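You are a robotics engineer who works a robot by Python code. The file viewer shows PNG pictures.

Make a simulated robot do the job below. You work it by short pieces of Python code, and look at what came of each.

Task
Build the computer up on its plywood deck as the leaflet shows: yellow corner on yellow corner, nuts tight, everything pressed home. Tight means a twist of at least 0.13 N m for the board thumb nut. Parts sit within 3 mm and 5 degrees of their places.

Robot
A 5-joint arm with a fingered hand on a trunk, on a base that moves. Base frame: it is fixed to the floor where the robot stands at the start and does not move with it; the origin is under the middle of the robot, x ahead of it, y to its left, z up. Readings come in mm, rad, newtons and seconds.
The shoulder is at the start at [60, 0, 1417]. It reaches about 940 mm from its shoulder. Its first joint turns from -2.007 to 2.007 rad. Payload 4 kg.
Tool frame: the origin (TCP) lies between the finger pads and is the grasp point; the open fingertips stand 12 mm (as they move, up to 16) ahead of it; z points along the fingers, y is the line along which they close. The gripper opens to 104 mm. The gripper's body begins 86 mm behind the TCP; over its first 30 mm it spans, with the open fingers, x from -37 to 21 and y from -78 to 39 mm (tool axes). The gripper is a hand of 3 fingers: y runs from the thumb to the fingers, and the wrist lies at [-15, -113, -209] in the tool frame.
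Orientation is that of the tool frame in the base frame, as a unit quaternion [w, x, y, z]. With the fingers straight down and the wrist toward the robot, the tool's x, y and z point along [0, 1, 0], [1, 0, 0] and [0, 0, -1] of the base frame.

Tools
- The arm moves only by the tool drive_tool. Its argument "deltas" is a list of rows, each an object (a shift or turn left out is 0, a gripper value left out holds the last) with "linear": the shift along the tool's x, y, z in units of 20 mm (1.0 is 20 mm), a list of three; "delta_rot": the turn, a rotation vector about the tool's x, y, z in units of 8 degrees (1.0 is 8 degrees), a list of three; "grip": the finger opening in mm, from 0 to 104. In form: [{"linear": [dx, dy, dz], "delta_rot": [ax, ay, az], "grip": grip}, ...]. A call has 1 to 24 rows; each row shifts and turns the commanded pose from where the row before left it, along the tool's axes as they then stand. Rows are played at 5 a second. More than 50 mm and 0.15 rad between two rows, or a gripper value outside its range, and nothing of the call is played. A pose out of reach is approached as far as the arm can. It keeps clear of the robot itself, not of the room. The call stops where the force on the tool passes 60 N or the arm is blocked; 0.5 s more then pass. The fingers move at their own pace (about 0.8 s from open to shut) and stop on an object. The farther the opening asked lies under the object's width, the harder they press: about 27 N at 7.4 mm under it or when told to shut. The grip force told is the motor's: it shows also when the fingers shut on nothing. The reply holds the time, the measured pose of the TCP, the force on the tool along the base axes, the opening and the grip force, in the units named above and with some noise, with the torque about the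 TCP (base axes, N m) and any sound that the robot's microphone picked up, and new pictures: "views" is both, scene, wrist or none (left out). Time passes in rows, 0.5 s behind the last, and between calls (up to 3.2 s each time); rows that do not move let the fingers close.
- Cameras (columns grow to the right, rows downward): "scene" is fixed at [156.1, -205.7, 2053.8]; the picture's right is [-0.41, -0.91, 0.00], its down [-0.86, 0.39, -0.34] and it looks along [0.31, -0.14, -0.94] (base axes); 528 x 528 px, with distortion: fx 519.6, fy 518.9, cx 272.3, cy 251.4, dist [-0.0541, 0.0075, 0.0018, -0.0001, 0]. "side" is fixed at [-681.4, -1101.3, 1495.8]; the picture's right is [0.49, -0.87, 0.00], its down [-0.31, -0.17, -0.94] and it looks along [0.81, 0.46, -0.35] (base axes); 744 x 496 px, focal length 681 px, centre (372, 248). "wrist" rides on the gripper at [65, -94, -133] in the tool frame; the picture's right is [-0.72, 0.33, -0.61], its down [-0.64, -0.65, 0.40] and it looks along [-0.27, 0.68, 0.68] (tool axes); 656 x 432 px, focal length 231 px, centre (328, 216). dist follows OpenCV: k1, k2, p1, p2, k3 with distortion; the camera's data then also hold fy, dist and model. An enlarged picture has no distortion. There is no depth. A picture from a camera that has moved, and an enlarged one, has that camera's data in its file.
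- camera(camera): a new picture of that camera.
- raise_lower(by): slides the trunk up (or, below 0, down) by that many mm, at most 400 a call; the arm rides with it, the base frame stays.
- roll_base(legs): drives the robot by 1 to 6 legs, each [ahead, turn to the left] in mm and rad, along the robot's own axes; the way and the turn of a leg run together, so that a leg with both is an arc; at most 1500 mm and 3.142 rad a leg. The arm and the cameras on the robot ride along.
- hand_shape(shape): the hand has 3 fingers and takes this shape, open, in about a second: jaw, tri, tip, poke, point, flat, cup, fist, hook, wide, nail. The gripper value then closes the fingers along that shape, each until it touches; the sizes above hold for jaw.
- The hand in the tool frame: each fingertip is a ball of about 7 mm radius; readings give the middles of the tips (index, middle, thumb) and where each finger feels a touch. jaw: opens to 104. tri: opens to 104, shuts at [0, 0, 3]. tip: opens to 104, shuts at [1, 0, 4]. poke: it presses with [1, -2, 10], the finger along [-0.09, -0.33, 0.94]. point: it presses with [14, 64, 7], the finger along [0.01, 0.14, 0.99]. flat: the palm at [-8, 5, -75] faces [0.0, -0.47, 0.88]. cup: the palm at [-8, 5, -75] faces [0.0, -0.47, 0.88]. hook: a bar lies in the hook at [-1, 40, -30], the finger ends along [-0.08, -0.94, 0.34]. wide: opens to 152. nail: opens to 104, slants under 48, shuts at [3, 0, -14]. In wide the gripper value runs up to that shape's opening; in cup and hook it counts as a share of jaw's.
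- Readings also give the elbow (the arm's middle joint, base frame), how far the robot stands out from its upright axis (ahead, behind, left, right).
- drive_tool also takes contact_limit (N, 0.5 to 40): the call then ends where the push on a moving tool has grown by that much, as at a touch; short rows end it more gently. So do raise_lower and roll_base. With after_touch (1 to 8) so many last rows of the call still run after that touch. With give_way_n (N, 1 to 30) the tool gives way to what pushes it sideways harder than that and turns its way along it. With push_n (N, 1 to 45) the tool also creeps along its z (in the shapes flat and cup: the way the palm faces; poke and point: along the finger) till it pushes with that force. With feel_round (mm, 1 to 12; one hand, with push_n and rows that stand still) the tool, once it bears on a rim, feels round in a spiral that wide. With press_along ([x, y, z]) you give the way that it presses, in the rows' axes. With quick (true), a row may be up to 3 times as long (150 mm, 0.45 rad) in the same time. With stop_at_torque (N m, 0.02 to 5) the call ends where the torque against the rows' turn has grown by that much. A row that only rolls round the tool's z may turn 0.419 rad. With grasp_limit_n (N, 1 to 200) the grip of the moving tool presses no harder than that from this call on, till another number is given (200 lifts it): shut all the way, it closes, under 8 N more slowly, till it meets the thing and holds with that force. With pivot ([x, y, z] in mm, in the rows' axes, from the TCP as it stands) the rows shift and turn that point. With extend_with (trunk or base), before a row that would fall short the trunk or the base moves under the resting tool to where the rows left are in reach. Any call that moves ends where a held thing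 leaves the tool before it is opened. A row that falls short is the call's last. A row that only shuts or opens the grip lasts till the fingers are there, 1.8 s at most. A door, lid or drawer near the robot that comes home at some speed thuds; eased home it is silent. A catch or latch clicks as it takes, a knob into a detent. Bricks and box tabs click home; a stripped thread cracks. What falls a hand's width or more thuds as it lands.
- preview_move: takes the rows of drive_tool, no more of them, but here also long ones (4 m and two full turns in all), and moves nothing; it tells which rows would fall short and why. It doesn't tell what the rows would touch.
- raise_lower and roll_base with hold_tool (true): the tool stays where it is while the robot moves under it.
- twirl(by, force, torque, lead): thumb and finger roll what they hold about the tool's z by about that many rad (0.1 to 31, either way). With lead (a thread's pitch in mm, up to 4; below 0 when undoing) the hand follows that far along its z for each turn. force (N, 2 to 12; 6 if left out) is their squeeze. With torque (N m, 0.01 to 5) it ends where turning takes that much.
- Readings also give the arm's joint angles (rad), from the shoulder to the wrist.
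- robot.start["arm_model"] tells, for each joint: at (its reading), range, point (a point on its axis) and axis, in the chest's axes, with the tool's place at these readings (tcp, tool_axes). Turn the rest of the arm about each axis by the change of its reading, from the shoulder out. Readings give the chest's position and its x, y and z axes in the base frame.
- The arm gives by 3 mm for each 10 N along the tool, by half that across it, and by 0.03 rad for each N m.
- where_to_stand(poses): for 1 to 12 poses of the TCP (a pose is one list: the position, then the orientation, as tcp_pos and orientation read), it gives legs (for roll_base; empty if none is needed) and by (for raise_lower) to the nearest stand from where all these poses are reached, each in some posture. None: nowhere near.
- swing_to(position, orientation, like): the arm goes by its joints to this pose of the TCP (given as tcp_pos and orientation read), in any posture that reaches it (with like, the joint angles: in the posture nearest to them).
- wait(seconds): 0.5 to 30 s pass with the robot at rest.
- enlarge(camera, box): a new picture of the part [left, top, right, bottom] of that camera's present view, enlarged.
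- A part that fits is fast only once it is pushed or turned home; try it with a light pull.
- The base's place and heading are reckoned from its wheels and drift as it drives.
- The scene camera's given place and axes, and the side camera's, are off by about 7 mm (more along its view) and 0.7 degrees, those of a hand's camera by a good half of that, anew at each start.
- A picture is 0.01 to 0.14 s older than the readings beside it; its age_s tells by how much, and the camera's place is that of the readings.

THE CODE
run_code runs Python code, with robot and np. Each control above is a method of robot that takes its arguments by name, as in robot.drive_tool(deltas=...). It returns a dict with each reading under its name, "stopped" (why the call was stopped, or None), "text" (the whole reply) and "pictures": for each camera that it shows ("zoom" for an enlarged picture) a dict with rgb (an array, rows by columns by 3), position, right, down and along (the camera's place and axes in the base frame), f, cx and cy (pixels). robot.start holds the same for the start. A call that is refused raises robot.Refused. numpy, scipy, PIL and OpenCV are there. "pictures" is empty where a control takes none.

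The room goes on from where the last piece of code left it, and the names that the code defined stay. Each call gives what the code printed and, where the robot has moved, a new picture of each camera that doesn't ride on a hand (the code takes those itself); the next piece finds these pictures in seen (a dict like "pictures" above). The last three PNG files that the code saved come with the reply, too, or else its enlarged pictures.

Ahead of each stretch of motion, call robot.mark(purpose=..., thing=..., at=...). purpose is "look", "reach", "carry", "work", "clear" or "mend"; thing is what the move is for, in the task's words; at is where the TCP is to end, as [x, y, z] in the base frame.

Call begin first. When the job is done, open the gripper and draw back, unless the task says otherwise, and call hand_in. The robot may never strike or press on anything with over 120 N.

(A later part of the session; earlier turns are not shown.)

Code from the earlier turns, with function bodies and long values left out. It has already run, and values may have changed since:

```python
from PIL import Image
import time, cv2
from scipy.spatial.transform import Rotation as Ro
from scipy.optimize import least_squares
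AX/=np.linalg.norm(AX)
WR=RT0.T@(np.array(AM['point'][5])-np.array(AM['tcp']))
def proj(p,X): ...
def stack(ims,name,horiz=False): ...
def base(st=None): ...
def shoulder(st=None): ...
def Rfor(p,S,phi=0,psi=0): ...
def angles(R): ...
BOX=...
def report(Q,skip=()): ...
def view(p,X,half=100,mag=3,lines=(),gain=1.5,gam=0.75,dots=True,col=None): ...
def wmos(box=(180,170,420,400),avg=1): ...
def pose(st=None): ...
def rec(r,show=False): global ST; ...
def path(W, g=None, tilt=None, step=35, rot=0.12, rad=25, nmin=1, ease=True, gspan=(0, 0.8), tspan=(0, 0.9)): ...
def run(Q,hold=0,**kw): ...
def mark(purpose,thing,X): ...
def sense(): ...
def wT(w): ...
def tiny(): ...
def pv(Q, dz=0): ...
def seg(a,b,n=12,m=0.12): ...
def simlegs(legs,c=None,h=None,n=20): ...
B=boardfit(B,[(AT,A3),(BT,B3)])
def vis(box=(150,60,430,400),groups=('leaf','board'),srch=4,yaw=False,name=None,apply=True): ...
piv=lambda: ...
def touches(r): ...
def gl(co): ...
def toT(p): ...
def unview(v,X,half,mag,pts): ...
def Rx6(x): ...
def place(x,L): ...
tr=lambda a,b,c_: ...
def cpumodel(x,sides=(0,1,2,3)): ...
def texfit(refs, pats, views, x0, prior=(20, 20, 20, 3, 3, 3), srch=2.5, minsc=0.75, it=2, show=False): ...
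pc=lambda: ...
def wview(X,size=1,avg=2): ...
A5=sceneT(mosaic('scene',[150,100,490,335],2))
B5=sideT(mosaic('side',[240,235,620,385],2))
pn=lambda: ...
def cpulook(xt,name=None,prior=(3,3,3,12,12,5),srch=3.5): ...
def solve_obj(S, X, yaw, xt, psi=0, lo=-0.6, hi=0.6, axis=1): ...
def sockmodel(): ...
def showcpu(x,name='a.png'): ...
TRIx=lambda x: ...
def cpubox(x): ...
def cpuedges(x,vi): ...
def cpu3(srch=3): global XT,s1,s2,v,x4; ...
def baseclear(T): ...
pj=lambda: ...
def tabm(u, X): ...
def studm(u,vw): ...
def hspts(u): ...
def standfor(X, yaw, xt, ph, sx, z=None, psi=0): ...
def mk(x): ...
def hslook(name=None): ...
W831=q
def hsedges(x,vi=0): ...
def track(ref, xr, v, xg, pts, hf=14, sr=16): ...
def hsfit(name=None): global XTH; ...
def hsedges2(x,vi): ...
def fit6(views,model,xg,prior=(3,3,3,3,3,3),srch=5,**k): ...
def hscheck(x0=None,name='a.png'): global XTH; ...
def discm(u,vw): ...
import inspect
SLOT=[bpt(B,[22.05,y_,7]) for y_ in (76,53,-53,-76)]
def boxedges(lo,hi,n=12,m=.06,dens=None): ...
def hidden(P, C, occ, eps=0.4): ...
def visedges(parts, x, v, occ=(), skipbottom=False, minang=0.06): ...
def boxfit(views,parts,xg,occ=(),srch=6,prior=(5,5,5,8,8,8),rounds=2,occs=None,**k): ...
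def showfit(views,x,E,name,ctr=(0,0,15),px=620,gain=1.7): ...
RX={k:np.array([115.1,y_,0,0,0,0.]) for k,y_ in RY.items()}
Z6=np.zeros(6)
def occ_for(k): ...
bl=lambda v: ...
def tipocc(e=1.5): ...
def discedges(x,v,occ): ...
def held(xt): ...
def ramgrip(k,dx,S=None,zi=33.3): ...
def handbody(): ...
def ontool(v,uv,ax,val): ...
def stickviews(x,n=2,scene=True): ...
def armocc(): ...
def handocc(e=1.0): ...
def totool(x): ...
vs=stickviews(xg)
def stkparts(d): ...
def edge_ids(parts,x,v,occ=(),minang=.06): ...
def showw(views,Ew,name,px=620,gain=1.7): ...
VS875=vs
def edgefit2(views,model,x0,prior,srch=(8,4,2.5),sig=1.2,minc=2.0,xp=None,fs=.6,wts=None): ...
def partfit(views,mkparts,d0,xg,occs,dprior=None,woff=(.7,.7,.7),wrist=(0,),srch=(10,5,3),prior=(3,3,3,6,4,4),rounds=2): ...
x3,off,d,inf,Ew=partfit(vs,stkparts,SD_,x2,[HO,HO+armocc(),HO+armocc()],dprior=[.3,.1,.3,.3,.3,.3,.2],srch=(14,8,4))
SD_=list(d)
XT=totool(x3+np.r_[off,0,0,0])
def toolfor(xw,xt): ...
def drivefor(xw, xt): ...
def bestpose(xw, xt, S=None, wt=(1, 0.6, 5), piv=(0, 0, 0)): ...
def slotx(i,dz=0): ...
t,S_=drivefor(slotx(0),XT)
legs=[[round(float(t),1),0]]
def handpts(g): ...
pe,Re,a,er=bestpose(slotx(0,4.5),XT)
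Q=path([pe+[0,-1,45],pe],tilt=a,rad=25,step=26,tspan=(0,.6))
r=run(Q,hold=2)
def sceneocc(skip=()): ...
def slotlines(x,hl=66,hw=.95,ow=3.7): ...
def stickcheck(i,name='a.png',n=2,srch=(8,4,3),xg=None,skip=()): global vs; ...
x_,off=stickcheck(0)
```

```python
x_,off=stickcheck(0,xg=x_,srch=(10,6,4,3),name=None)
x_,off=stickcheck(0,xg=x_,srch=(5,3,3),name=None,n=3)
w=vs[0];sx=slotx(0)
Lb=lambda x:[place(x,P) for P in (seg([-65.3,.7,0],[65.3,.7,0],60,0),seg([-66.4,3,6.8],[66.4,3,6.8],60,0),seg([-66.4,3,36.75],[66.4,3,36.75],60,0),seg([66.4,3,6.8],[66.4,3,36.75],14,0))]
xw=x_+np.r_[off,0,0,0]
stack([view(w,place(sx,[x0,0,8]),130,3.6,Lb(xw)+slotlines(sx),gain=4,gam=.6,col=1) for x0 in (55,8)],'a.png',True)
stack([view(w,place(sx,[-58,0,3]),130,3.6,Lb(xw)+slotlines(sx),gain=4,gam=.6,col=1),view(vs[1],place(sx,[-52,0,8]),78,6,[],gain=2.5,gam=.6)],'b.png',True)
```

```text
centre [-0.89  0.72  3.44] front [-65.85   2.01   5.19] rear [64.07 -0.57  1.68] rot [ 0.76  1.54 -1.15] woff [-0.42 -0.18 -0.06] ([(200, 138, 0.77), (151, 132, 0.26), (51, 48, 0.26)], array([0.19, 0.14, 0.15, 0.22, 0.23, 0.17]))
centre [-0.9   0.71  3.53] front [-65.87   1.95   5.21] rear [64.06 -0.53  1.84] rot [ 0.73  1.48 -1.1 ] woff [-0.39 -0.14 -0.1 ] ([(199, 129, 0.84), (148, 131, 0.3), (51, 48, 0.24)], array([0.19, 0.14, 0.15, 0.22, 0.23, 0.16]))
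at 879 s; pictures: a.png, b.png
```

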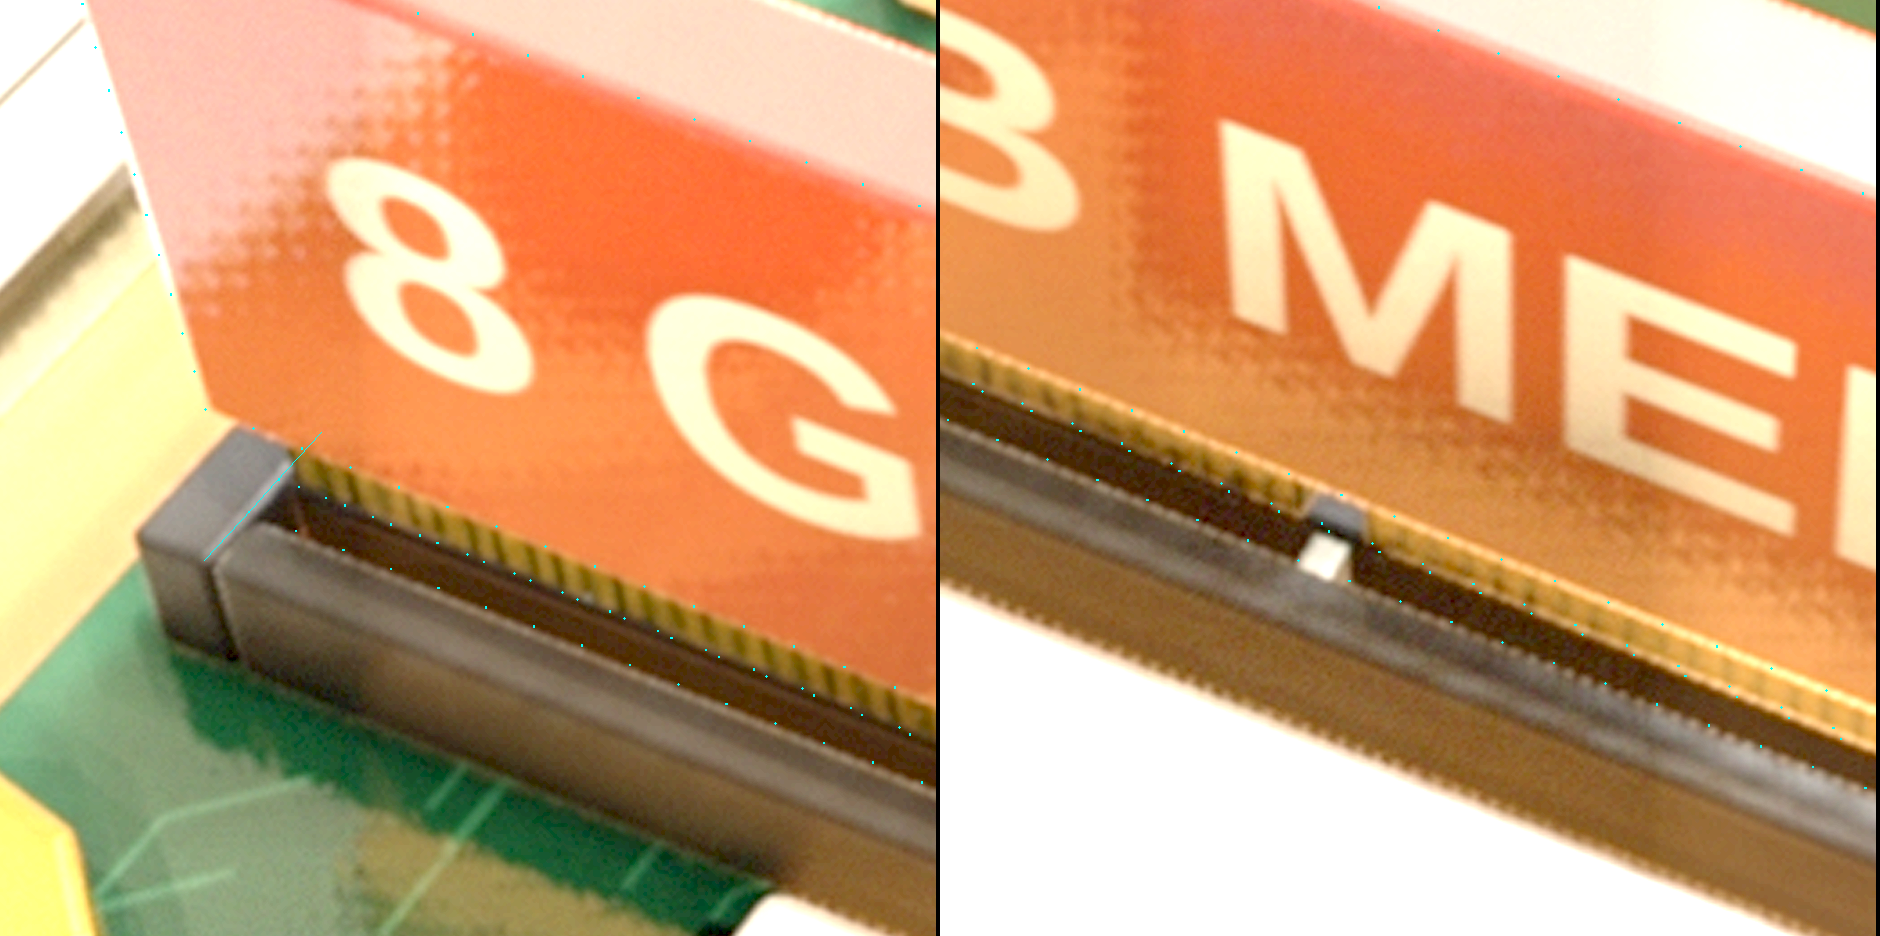

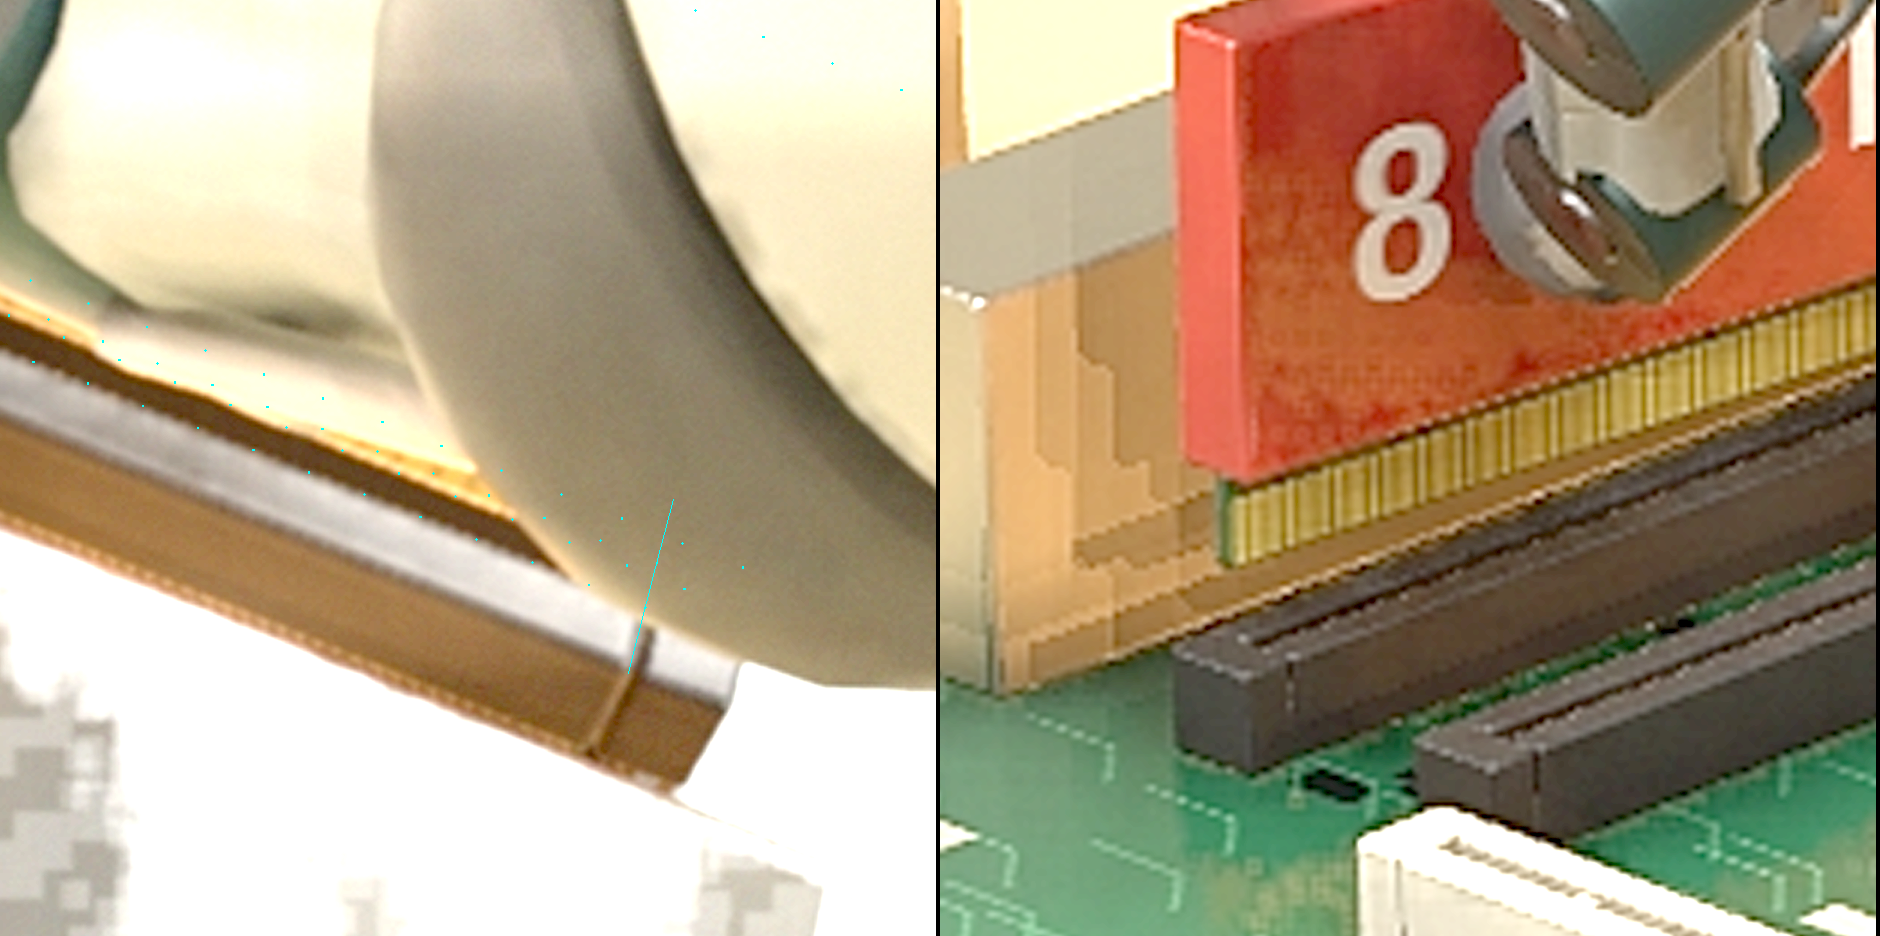

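```python
def facerect(v,x,side,yf,x0,x1,z0,z1,s=12):
    # picture of a face, as seen from outside; returns image and the map from pixels to the thing's frame
    U,V=np.meshgrid(np.arange(int((x1-x0)*s))/s,np.arange(int((z1-z0)*s))/s)
    P=np.stack([x0+U,np.full_like(U,yf),z1-V],-1);uv=proj(v,place(x,P.reshape(-1,3))).reshape(*U.shape,2).astype(np.float32)
    return cv2.remap(v['rgb'],uv[...,0],uv[...,1],cv2.INTER_CUBIC),lambda px:np.c_[x0+px[:,0]/s,np.full(len(px),yf),z1-px[:,1]/s]
def outlines(im,mp,thr=None,step=14,ch=2,minlen=60):
    g=cv2.GaussianBlur(im[...,ch].astype(np.float32),(0,0),1.5);lo=cv2.erode(g,np.ones((41,41)));hi=cv2.dilate(g,np.ones((41,41)))
    lo=cv2.blur(cv2.dilate(lo,np.ones((21,21))),(21,21));m=((g>(lo+hi)/2)&(hi-lo>thr)).astype(np.uint8)
    big=cv2.resize(m,None,fx=1,fy=1);cs,_=cv2.findContours(big,cv2.RETR_LIST,cv2.CHAIN_APPROX_NONE);out=[]
    for c_ in cs:
        if len(c_)<minlen: continue
        c_=c_[:,0].astype(float)
        for i in range(0,len(c_)-8,step):
            a,m_,b=c_[i],c_[i:i+9].mean(0),c_[i+8]
            if np.linalg.norm((a+b)/2-c_[i+4])<.8:
                t=(b-a)/np.linalg.norm(b-a);n=np.array([-t[1],t[0]]);m_=m_+.5*n;out.append(mp(np.array([m_-t*4,m_+t*4])))
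    return out,m
xA=partfit([W831,A5,B5],stkparts,SD_,RX['A'],[occ_for('A')]*3,srch=(5,3))
print(xA[0],xA[1],xA[3]);xA=xA[0]+np.r_[xA[1],0,0,0]
im,mp=facerect(W831,xA,-1,-3.03,-62,62,14.5,31);TX1,m1=outlines(im,mp,25)
im2,mp2=facerect(VS875[0],x3+np.r_[[.13,-.58,.27],0,0,0],1,3.03,-21,62,14.5,31);TX2,m2=outlines(im2,mp2,25)
a=np.vstack(TX1)*[-1,-1,1];b=np.vstack(TX2);print(len(TX1),len(TX2),a.min(0),a.max(0),b.min(0),b.max(0))
stack([Image.fromarray(im),Image.fromarray(m1*255).convert('RGB'),Image.fromarray(im2),Image.fromarray(m2*255).convert('RGB')],'a.png')
```

```text
[ 114.84 -745.04    0.28   -2.37    0.03    0.14] [-0.01 -0.07  0.03] ([(259, 211, 0.31), (206, 194, 0.25), (225, 219, 0.25)], array([0.14, 0.08, 0.07, 0.2 , 0.13, 0.1 ]))
419 299 [-56.76   3.03  15.46] [56.54  3.03 27.48] [-21.04   3.03  15.34] [57.36  3.03 27.32]
at 879 s; pictures: a.png
```

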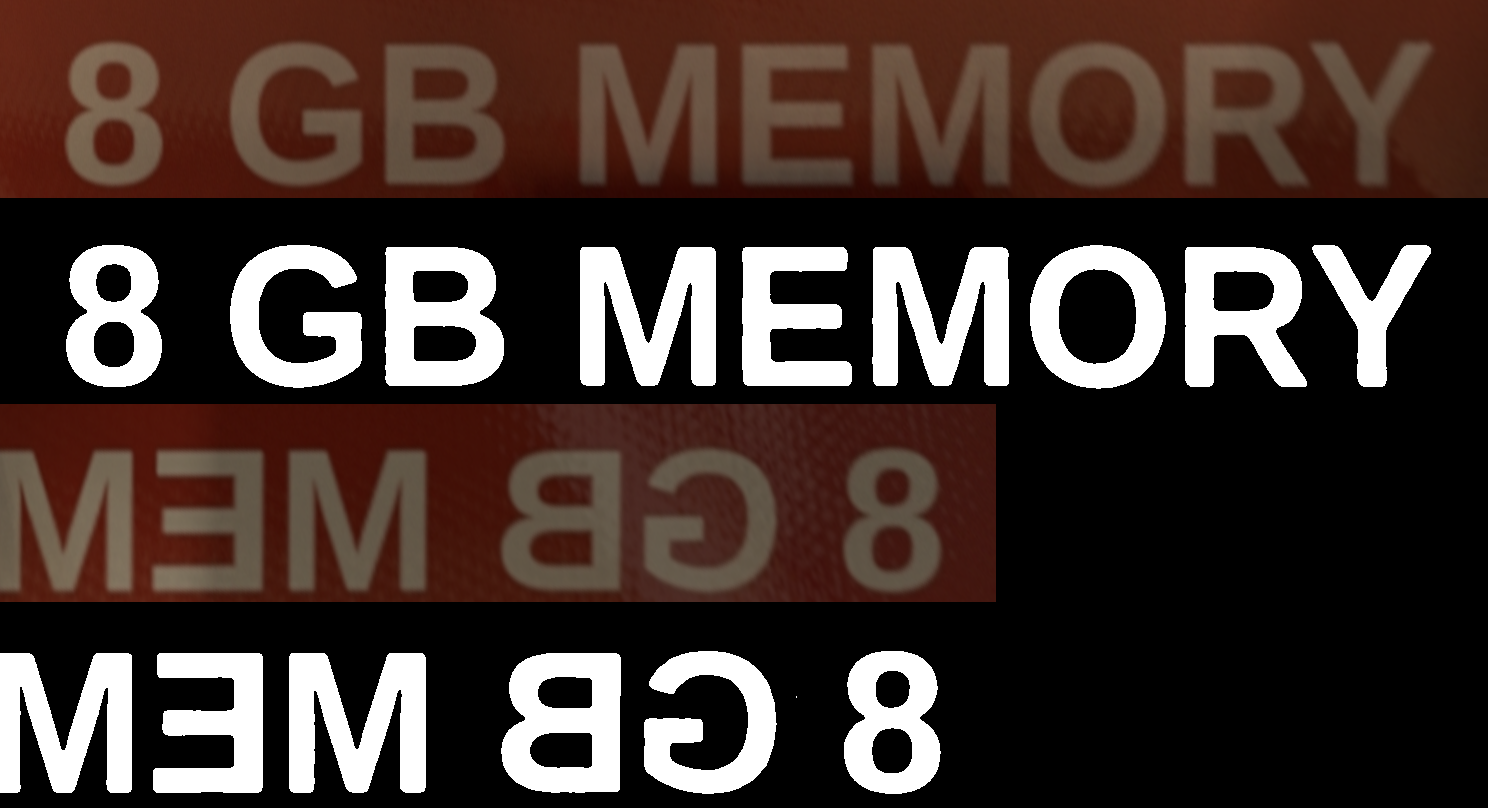

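```python
def decal(segs,mask,mp_inv,normal):
    # points, tangents and in-plane normals that point from the bright ink outward
    S_=np.array(segs);P=S_.mean(1);T=S_[:,1]-S_[:,0];T/=np.linalg.norm(T,axis=1)[:,None];N=np.cross(T,normal)
    px=np.round(mp_inv(P+N*.35)).astype(int);ins=mask[px[:,1].clip(0,mask.shape[0]-1),px[:,0].clip(0,mask.shape[1]-1)]>0;N[ins]*=-1
    return dict(P=P,T=T,N=N,n=np.array(normal,float))
def flipdec(d):
    M=np.array([-1,-1,1.]);return {k:v*M for k,v in d.items()}
DS1=decal(TX1,m1,lambda P:np.c_[(P[:,0]+62)*12,(31-P[:,2])*12],[0,-1,0])
def feats(obj,x,v,occ,minang=.08):
    C=np.array(v['position']);Rm=Rx6(x);cl=(C-x[:3])@Rm;H,W=v['rgb'].shape[:2];Ps=[];Ts=[];Ns=[];parts=obj['parts'];bv=obj.get('bevel',[0]*len(parts))
    for pi,(lo,hi) in enumerate(parts):
        if pi in obj.get('noedge',()): continue
        for P,n1,n2 in boxedges(lo,hi,dens=obj.get('dens',1.5)):
            d=cl-P.mean(0);d/=np.linalg.norm(d);a,b=d@n1,d@n2
            if max(a,b)<minang or min(abs(a),abs(b))<minang*.5 or np.linalg.norm(P[0]-P[-1])<1.5: continue
            t=np.cross(n1,n2)
            if bv[pi]:
                if min(a,b)>0: 
                    if not obj.get('inner',True): continue
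                    P=P-(n1+n2)*bv[pi]*.29
                else:
                    s=np.cross(d,t);s/=np.linalg.norm(s);s*=np.sign(s@(n1+n2));P=P-(n1+n2)*bv[pi]+s*bv[pi]
            h=hidden(place(x,P),C,[(x,a_,b_) for k,(a_,b_) in enumerate(parts) if k!=pi],eps=.05)
            Ps.append(P[~h]);Ts.append(np.tile(t,((~h).sum(),1)));Ns.append(np.zeros(((~h).sum(),3)))
    for dc in obj.get('decals',()):
        d=cl-dc['P'].mean(0);d/=np.linalg.norm(d)
        if d@dc['n']>.22: Ps.append(dc['P']);Ts.append(dc['T']);Ns.append(dc['N'])
    P=np.vstack(Ps);T=np.vstack(Ts);N=np.vstack(Ns);Pw=place(x,P);uv=proj(v,Pw)
    h=hidden(Pw,C,occ)|(uv[:,0]<12)|(uv[:,0]>W-12)|(uv[:,1]<12)|(uv[:,1]>H-12)|((Pw-C)@np.array(v['along'])<10)
    return P[~h],T[~h],N[~h]
def fitobj(views,obj,xg,occs,wrist=(0,),woff=.4,srch=(10,6,4,3,2.5),prior=(3,3,3,6,4,4),wts=None,sig=1.1,off0=(0,0,0)):
    x=np.array(xg,float);Rg=Rx6(x);y=np.r_[np.zeros(6),off0];pr=np.r_[prior,[woff]*3]
    def un(y,vi): return np.r_[x[:3]+y[:3]+y[6:]*(vi in wrist),Ro.from_matrix(Ro.from_rotvec(y[3:6]/100).as_matrix()@Rg).as_rotvec()*100]
    Gs=[cv2.GaussianBlur(v['rgb'].astype(np.float32),(0,0),sig) for v in views]
    for k,sr0 in enumerate(srch):
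        if k in (0,2): Fs=[feats(obj,un(y,vi),v,occs[vi]) for vi,v in enumerate(views)]
        obs=[]
        for vi,v in enumerate(views):
            P,T,N=Fs[vi];sr=sr0 if vi in wrist else max(2.5,sr0*.6)
            if len(P)==0: obs.append((P,np.zeros((0,2)),np.zeros((0,2))));continue
            xv=un(y,vi);uv=proj(v,place(xv,P));t=proj(v,place(xv,P+T*.1))-uv;t/=np.linalg.norm(t,axis=1)[:,None]+1e-12;n=np.c_[-t[:,1],t[:,0]]
            pol_=np.sign(((proj(v,place(xv,P+N*.1))-uv)*n).sum(1))*(abs(N).sum(1)>0)
            ds=np.arange(-sr-1,sr+1.01,.2);Pn=(uv[:,None]+ds[None,:,None]*n[:,None]).astype(np.float32)
            prof=cv2.remap(Gs[vi],Pn[...,0],Pn[...,1],cv2.INTER_CUBIC,borderMode=cv2.BORDER_REPLICATE);df=prof[:,6:]-prof[:,:-6]
            gr=np.where((pol_!=0)[:,None],-pol_[:,None]*df[...,1:].sum(2),np.linalg.norm(df,axis=2));j=gr.argmax(1);ok=(j>1)&(j<gr.shape[1]-2)&(gr.max(1)>2.5)
            obs.append((P[ok],(uv+n*ds[j+3][:,None])[ok],n[ok]))
        res=lambda y:[((proj(v,place(un(y,vi),obs[vi][0]))-obs[vi][1])*obs[vi][2]).sum(1) for vi,v in enumerate(views)]
        for it in range(8):
            rr=res(y);r0=np.concatenate(rr);J=np.array([(np.concatenate(res(y+e*1e-3))-r0)/1e-3 for e in np.eye(9)]).T
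            f_=.6*max(1,sr0/3*(.6**it));w_=1/(1+(r0/f_)**2)/4
            if wts is not None: w_=w_*np.concatenate([np.full(len(a),b) for a,b in zip(rr,wts)])
            H_=J.T@(J*w_[:,None])+np.diag(1/pr**2);y=y-np.linalg.solve(H_,J.T@(w_*r0)+y/pr**2)
    inf=[(len(a),int((abs(a)<1.2).sum()),round(float(np.median(abs(a))),2) if len(a) else 0) for a in res(y)]
    return un(y,-1),y[6:].copy(),(inf,np.sqrt(np.diag(np.linalg.inv(H_)))[:6].round(2)),[[place(un(y,vi),Fs[vi][0])] if len(Fs[vi][0]) else [] for vi in range(len(views))]
STO=dict(parts=stkparts([66.5,3.03,36.85,6.75,65.3,11.6,1.5]),bevel=[.4,0,0],decals=[DS1,flipdec(DS1)])
HO=handocc()+handbody()+sceneocc()+[(slotx(0),[-70,-3.8,-7],[70,3.8,0])];sx=slotx(0)
def rep(x,sx,hl=65):
    loc=lambda P:((place(x,P)-sx[:3])@Rx6(sx)).round(2);return 'centre',loc([0,0,0]),'front',loc([-hl,0,0]),'rear',loc([hl,0,0]),'rot',np.degrees(Ro.from_matrix(Rx6(sx).T@Rx6(x)).as_rotvec()).round(2)
for nm,idx,wr in (('all',[0,1,2],(0,)),('wrist',[0],()),('fixed',[1,2],())):
    for g_ in (x_,held(XT)):
        r_=fitobj([vs[i] for i in idx],STO,g_,[[HO,HO+armocc(),HO+armocc()][i] for i in idx],wrist=wr,srch=(12,8,5,3,2.5));print(nm,*rep(r_[0],sx),r_[1],r_[2])
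    if nm=='all': showw(vs,r_[3],'a.png',px=660,gain=2)
```

```text
all centre [-0.89  0.71  3.55] front [-65.86   1.94   5.17] rear [64.08 -0.52  1.92] rot [ 0.54  1.43 -1.09] [ 0.16 -0.14 -0.02] ([(523, 420, 0.33), (343, 320, 0.29), (4, 4, 0.31)], array([0.24, 0.26, 0.15, 0.18, 0.17, 0.11]))
all centre [-0.88  0.72  3.54] front [-65.85   1.94   5.15] rear [64.09 -0.51  1.93] rot [ 0.56  1.41 -1.09] [ 0.16 -0.15 -0.03] ([(526, 418, 0.33), (343, 320, 0.3), (4, 4, 0.29)], array([0.24, 0.26, 0.15, 0.18, 0.17, 0.12]))
wrist centre [-0.84  0.67  3.72] front [-65.8    2.01   5.53] rear [64.12 -0.68  1.9 ] rot [ 0.46  1.6  -1.19] [0. 0. 0.] ([(520, 423, 0.34)], array([0.22, 0.25, 0.42, 0.21, 0.48, 0.3 ]))
wrist centre [-0.74  0.57  3.54] front [-65.71   1.82   5.21] rear [64.22 -0.69  1.87] rot [ 0.5   1.47 -1.11] [0. 0. 0.] ([(516, 417, 0.32)], array([0.21, 0.24, 0.4 , 0.2 , 0.46, 0.29]))
fixed centre [-0.99  0.9   3.6 ] front [-65.96   1.98   5.19] rear [63.98 -0.18  2.  ] rot [ 1.2   1.39 -0.97] [0. 0. 0.] ([(342, 327, 0.29), (4, 4, 0.1)], array([0.55, 0.62, 0.35, 0.89, 0.3 , 0.35]))
fixed centre [-0.99  0.89  3.61] front [-65.96   1.97   5.19] rear [63.98 -0.2   2.02] rot [ 1.18  1.39 -0.97] [0. 0. 0.] ([(342, 325, 0.29), (4, 4, 0.1)], array([0.55, 0.62, 0.34, 0.89, 0.3 , 0.35]))
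at 879 s; pictures: a.png
```

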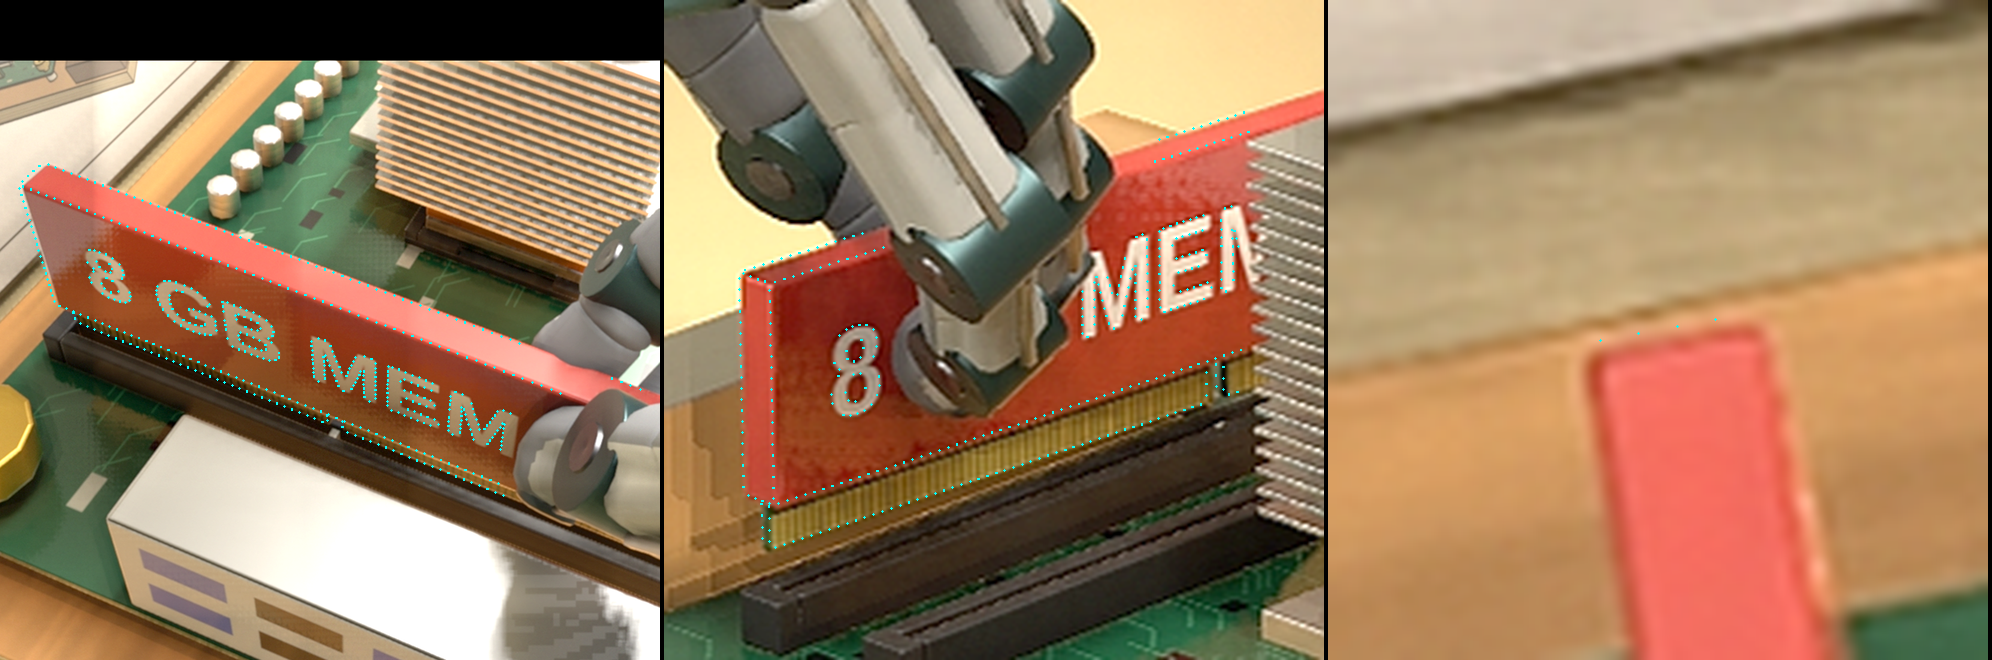

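```python
src=inspect.getsource(feats).replace("if max(a,b)<minang or min(abs(a),abs(b))<minang*.5 or","if max(a,b)<minang or -.012<min(a,b)<minang*.5 or");exec(src)
STO['parts']=stkparts([66.2,3.03,36.85,6.75,65.2,11.6,1.5])
def stickcheck(i,name='a.png',n=2,srch=(12,8,5,3,2.5),skip=(),fresh=True,upd=True):
    global vs,XT,XL
    xg=held(XT);sx=slotx(i)
    if fresh: vs=stickviews(xg,n)
    HO=handocc()+handbody()+sceneocc(skip)+[(sx,[-70,-3.8,-7],[70,3.8,0])]
    x,off,inf,Ew=fitobj(vs,STO,xg,[HO,HO+armocc(),HO+armocc()],srch=srch,woff=.3)
    XL=x+np.r_[off*.7,0,0,0];print(*rep(XL,sx),'woff',off,inf,'moved',(XL-xg).round(2))
    if upd: XT=totool(XL)
    if name: showw(vs,[e+slotlines(sx) for e in Ew],name,px=660,gain=2.2)
    return XL
stickcheck(0,fresh=False,name=None)
pe,Re,a,er=bestpose(slotx(0,1.2),XT,wt=(1,.02,5),piv=(65.2,0,0));print(pe-pose()[0],np.degrees(a),er)
def goto(pe,Re,n=3,g=None):
    p_,R_=pose();S=shoulder();a0=angles(R_)[1:];a1=angles(Re)[1:];d0=Rfor(p_,S,*a0).T@R_;Q=[]
    for k in np.arange(1,n+1)/n:
        pp=p_+(pe-p_)*k;Q.append((pp,Rfor(pp,S,*(a0+(a1-a0)*k))@d0,g))
    return Q
r=run(goto(pe,Re,3),hold=2)
q=vis((100,0,560,432),srch=4);stickcheck(0)
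```

```text
centre [-0.82  0.62  3.55] front [-65.79   1.89   5.22] rear [64.14 -0.65  1.87] rot [ 0.55  1.47 -1.13] woff [ 0.22 -0.07  0.  ] ([(542, 428, 0.32), (345, 319, 0.3), (67, 64, 0.28)], array([0.12, 0.11, 0.1 , 0.18, 0.16, 0.11])) moved [-0.85  0.67 -0.42  0.78  2.65 -1.96]
[ 1.49 -0.98  1.14] [31.25 -2.66] [-0.    2.53 -0.  ]
T [ 122.73 -385.39   79.86] ypp [-89.58  31.33  -2.45] F [ 0.44  0.46 -0.5 ] gap 1.7 gf 21.8 mean force: [0.04, -0.27, -0.85] touch: [[6.2, 3.5, 3.4], [-12.0, 3.5, 1.9], [-0.4, -3.1, 3.4]] stops so far: 1
n 143 inl 140 med px 0.52 sd [0.17 0.07 0.18] [0.02 0.04 0.02]
moved [-0.01 -0.24 -0.18] [-0.1  -0.09 -0.01] S [-319.05  209.99  442.18]
centre [0.68 0.36 4.29] front [-64.28  -0.81   6.21] rear [65.64  1.53  2.36] rot [-1.37  1.68  1.05] woff [ 0.17 -0.11 -0.04] ([(524, 393, 0.37), (352, 341, 0.3), (115, 91, 0.47)], array([0.12, 0.11, 0.09, 0.19, 0.16, 0.1 ])) moved [ 0.3   0.18  0.3  -2.77 -1.34  2.12]
at 880 s; pictures: scene, side, a.png
```

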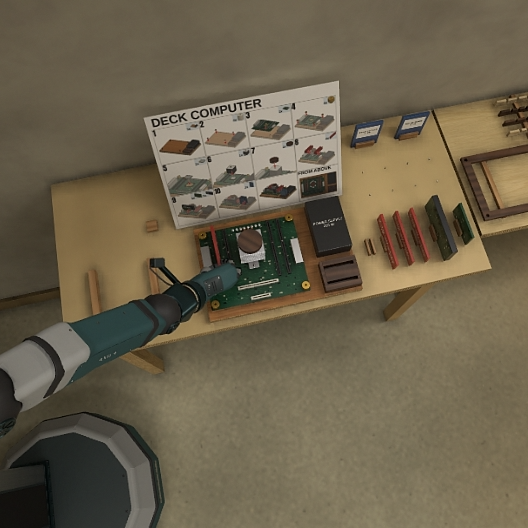

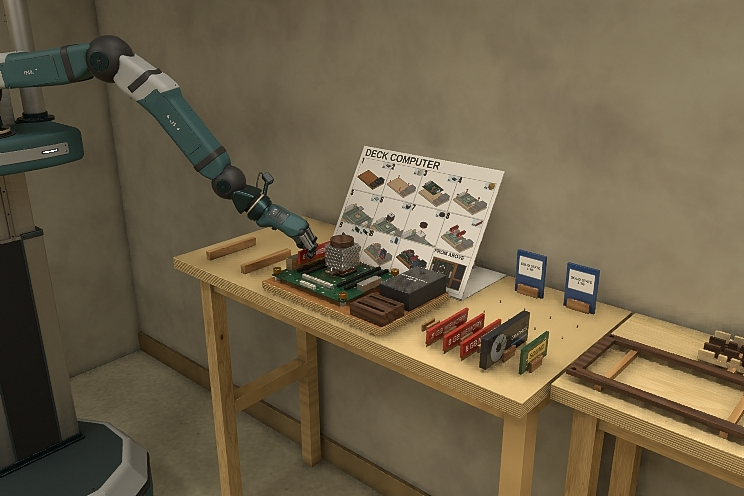

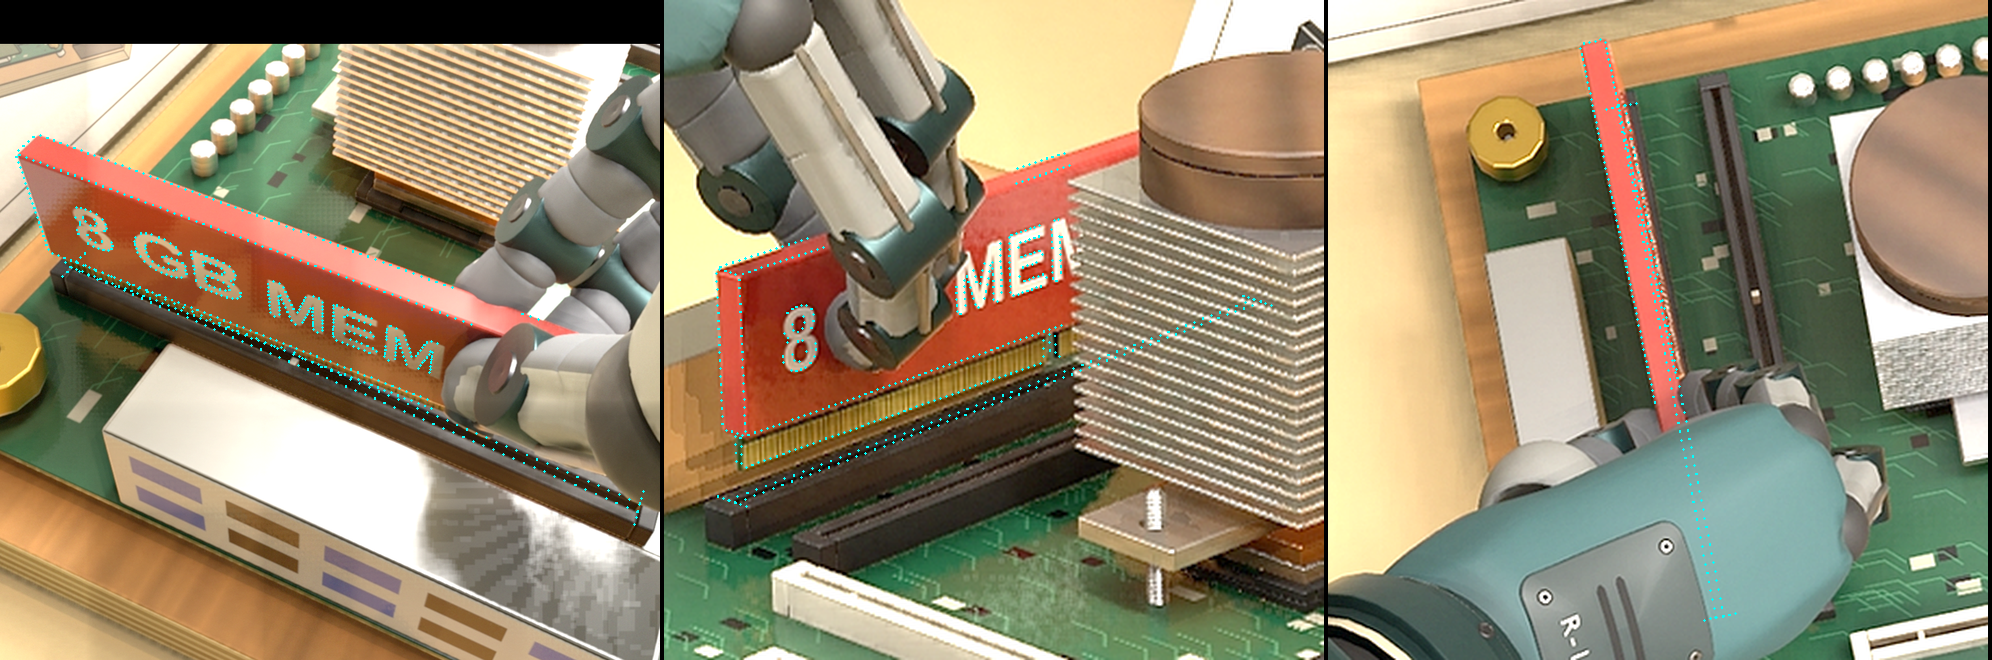

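```python
def quickin():
    xg=held(XT);w=wT(wmos((200,200,330,290),1));x,off,inf,Ew=fitobj([w],STO,xg,[handocc()+handbody()+sceneocc()],wrist=(),srch=(12,8,5,3,2.5));return x,inf
for k in range(5):
    r=robot.wait(seconds=.5);ST=r;sense()
    x,inf=quickin();print(r['time_s'],*rep(x,slotx(0)),r['fingertips'],r['grip_force'],r['finger_gap'],inf[0])
tiny()
```

```text
880.8 centre [0.75 0.25 4.19] front [-64.21  -0.94   6.18] rear [65.71  1.43  2.19] rot [-1.41  1.75  1.07] [[6.5, 6.9, 3.1], [-11.3, 8.7, 2.5], [-0.7, -8.2, 3.5]] 21.9 1.7 [(520, 405, 0.33)]
881.3 centre [0.76 0.23 4.16] front [-64.2   -0.96   6.15] rear [65.72  1.42  2.18] rot [-1.41  1.74  1.07] [[6.5, 6.9, 3.1], [-11.3, 8.7, 2.5], [-0.7, -8.2, 3.5]] 22.0 1.7 [(522, 401, 0.34)]
881.8 centre [0.74 0.25 4.2 ] front [-64.21  -0.93   6.2 ] rear [65.7   1.43  2.2 ] rot [-1.41  1.75  1.06] [[6.5, 6.9, 3.1], [-11.3, 8.7, 2.5], [-0.7, -8.2, 3.5]] 22.0 1.7 [(520, 401, 0.32)]
882.4 centre [0.73 0.27 4.23] front [-64.23  -0.89   6.26] rear [65.69  1.43  2.2 ] rot [-1.42  1.78  1.05] [[6.5, 6.9, 3.1], [-11.3, 8.7, 2.5], [-0.7, -8.2, 3.5]] 22.0 1.7 [(522, 402, 0.34)]
882.9 centre [0.74 0.27 4.22] front [-64.22  -0.92   6.21] rear [65.7   1.45  2.23] rot [-1.42  1.74  1.07] [[6.5, 6.9, 3.1], [-11.3, 8.7, 2.5], [-0.7, -8.2, 3.5]] 22.0 2.2 [(517, 404, 0.34)]
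at 883 s; pictures: scene, side, t.png
```

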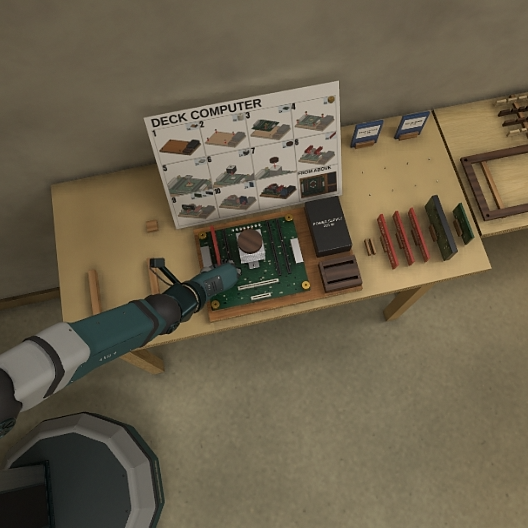

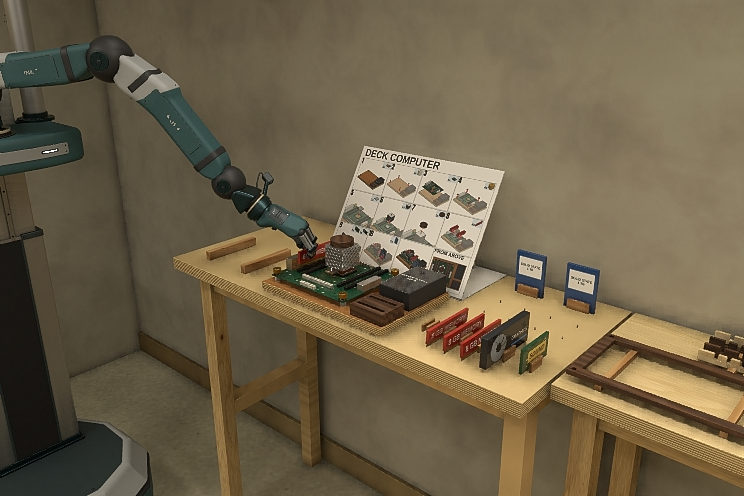

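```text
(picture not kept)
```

```python
wn=wT(wmos((160,190,400,350),1));a=VS875[0]['rgb'].astype(np.float32);b=wn['rgb'].astype(np.float32);print(a.shape,b.shape,VS875[0]['cx'],wn['cx'])
ga=cv2.cvtColor(a,cv2.COLOR_RGB2GRAY);gb=cv2.cvtColor(b,cv2.COLOR_RGB2GRAY)
eg=lambda g:(np.hypot(cv2.Sobel(cv2.GaussianBlur(np.log(g+8),(0,0),1),cv2.CV_32F,1,0),cv2.Sobel(cv2.GaussianBlur(np.log(g+8),(0,0),1),cv2.CV_32F,0,1))*500).clip(0,255)
im=np.dstack([eg(ga),eg(gb),eg(gb)]).astype(np.uint8);Image.fromarray(im).resize((1872,int(im.shape[0]*1872/im.shape[1]))).save('a.png')
```

```text
(960, 1440, 3) (960, 1440, 3) 1008.1 1008.1
at 883 s; pictures: a.png
```

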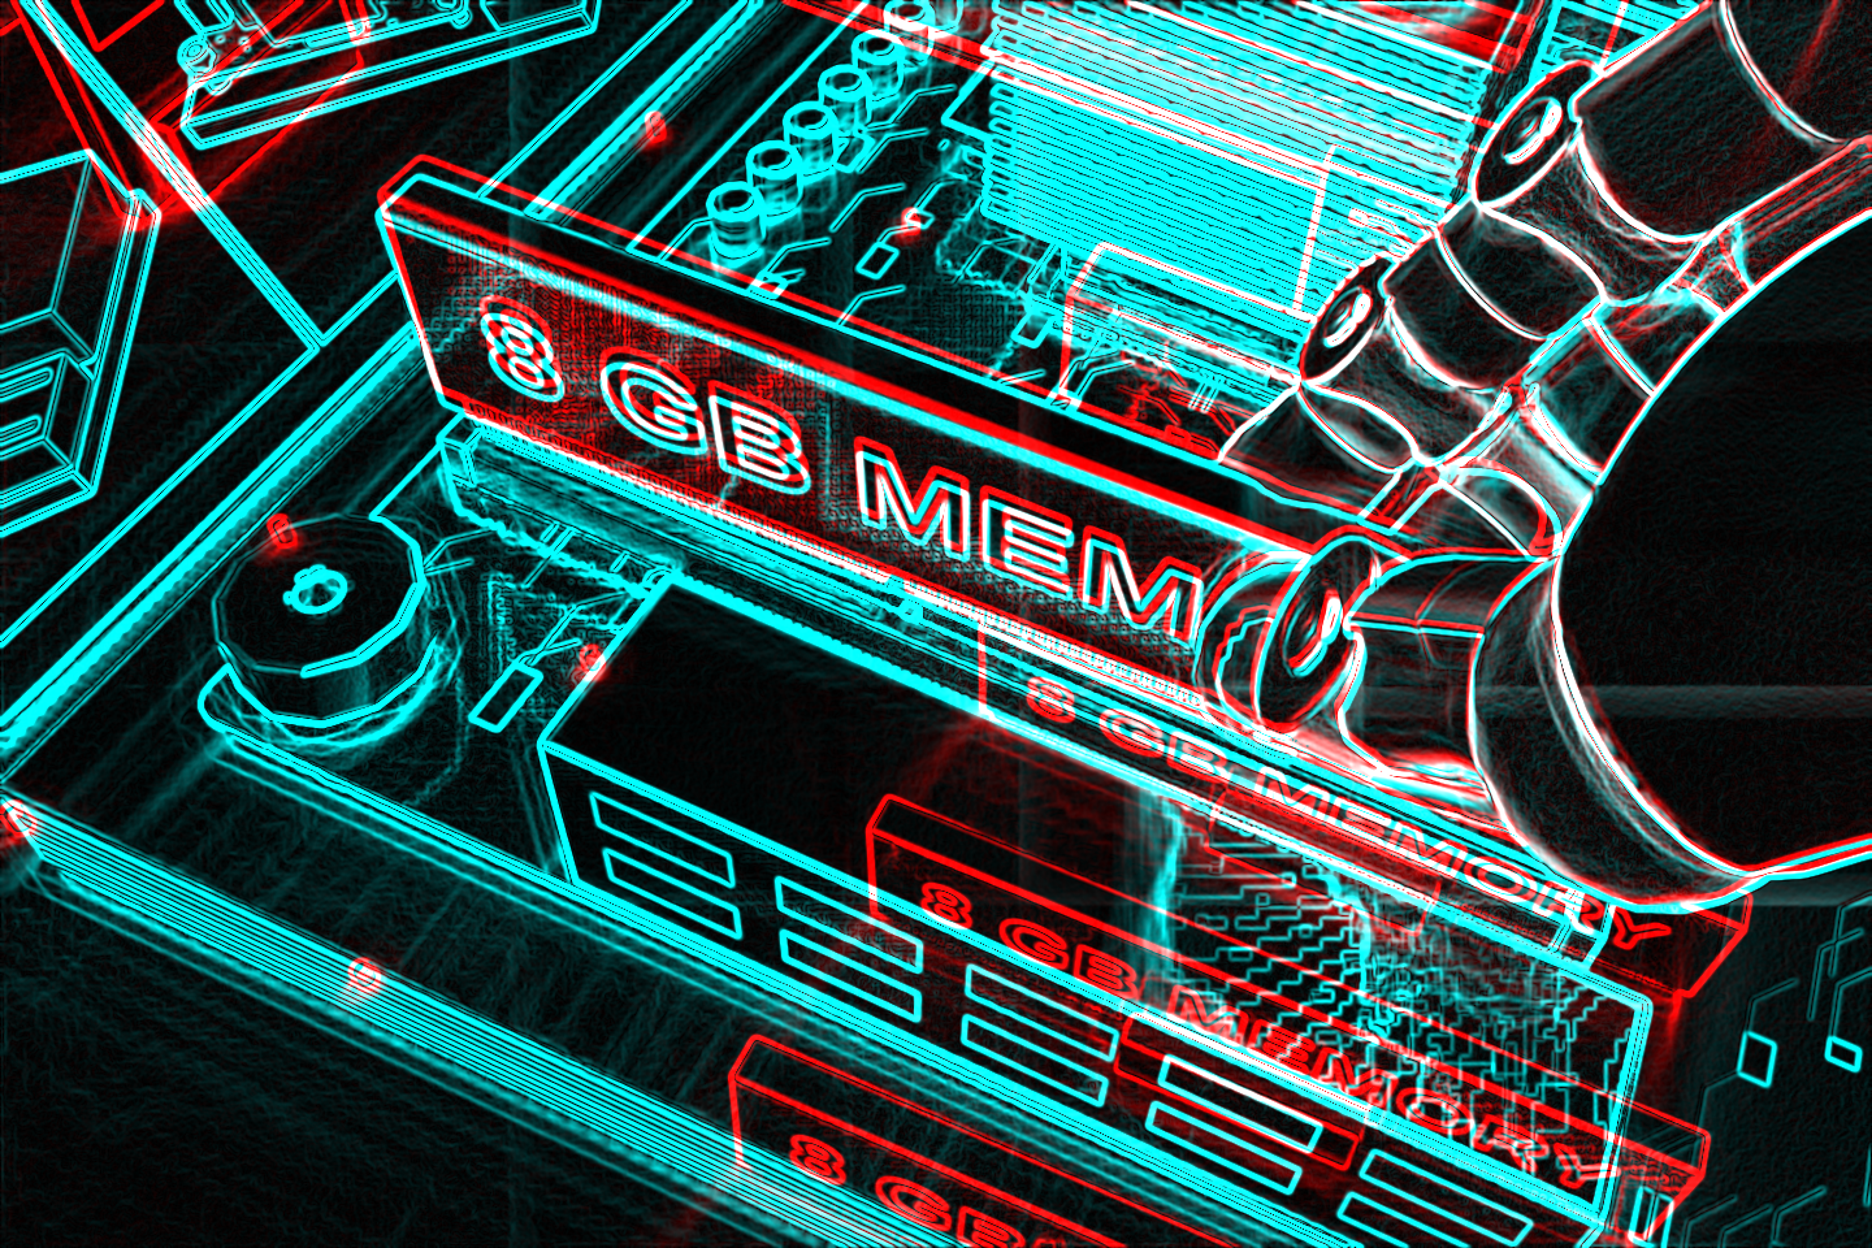

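```python
stickcheck(0,name=None)
def slotp(i,dz,pitch=0,roll=0,piv=(65.2,0,0),dy=0,dx=0,sx=None):
    sx=slotx(i) if sx is None else sx;Rw=Rx6(sx)@Ro.from_euler('xy',[roll,pitch],degrees=True).as_matrix();X=place(sx,np.array(piv,float)+[dx,dy,dz])
    return np.r_[X-Rw@np.array(piv,float),Ro.from_matrix(Rw).as_rotvec()*100]
for wt in ((1,.02,5),(.5,1,5),(.1,1,5)):
    pe,Re,a,er=bestpose(slotp(0,1,2),XT,wt=wt,piv=(65.2,0,0));print(wt,pe-pose()[0],np.degrees(a),er+[0,2,0])
print(np.degrees(angles(pose()[1])),drivefor(slotp(0,1,2.5),XT),drivefor(slotp(0,1,0),XT))
tiny()
```

```text
centre [0.67 0.39 4.28] front [-64.29  -0.79   6.19] rear [65.63  1.56  2.36] rot [-1.34  1.68  1.06] woff [ 0.22 -0.13  0.01] ([(524, 394, 0.43), (350, 340, 0.3), (115, 90, 0.5)], array([0.12, 0.11, 0.09, 0.19, 0.15, 0.11])) moved [-0.01  0.02 -0.01  0.06 -0.01  0.01]
(1, 0.02, 5) [-0.94 -0.52 -2.19] [31.81 -1.13] [0.  1.2 0. ]
(0.5, 1, 5) [-0.64 -0.97 -1.34] [31.31 -0.38] [0.75 1.71 0.02]
(0.1, 1, 5) [-0.48 -1.2  -0.88] [31.03  0.07] [1.2  1.98 0.  ]
[-89.58  31.33  -2.45] (np.float64(-25.13712047000182), array([-319.  ,  235.13,  442.18])) (np.float64(21.41951161554825), array([-319.1 ,  188.57,  442.18]))
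at 883 s; pictures: t.png
```

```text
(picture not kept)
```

```python
pe,Re,a,er=bestpose(slotp(0,1.0,2),XT,wt=(.5,1,5),piv=(65.2,0,0))
r=run(goto(pe,Re,4),hold=1)
q=vis((100,0,560,432),srch=4);stickcheck(0)
```

```text
T [ 122.01 -386.73   78.14] ypp [-90.41  31.11  -0.67] F [-0.31  0.77 -0.5 ] gap 2.3 gf 22.1 touch: [[5.5, 3.2, 2.6], [-11.4, 3.5, 3.1], [-1.0, -3.6, 3.0]] stops so far: 1
n 140 inl 137 med px 0.52 sd [0.18 0.08 0.18] [0.02 0.04 0.02]
moved [-0.04  0.09  0.47] [-0.05 -0.12 -0.05] S [-320.27  210.79  442.45]
centre [ 0.08 -0.01  3.3 ] front [-64.88  -0.89   5.27] rear [65.04  0.87  1.33] rot [-0.22  1.73  0.78] woff [ 0.07 -0.22  0.  ] ([(517, 404, 0.51), (336, 325, 0.29), (66, 64, 0.29)], array([0.13, 0.12, 0.1 , 0.23, 0.16, 0.1 ])) moved [ 0.28  0.06  0.2  -1.18 -0.29  0.93]
at 884 s; pictures: scene, side, a.png
```

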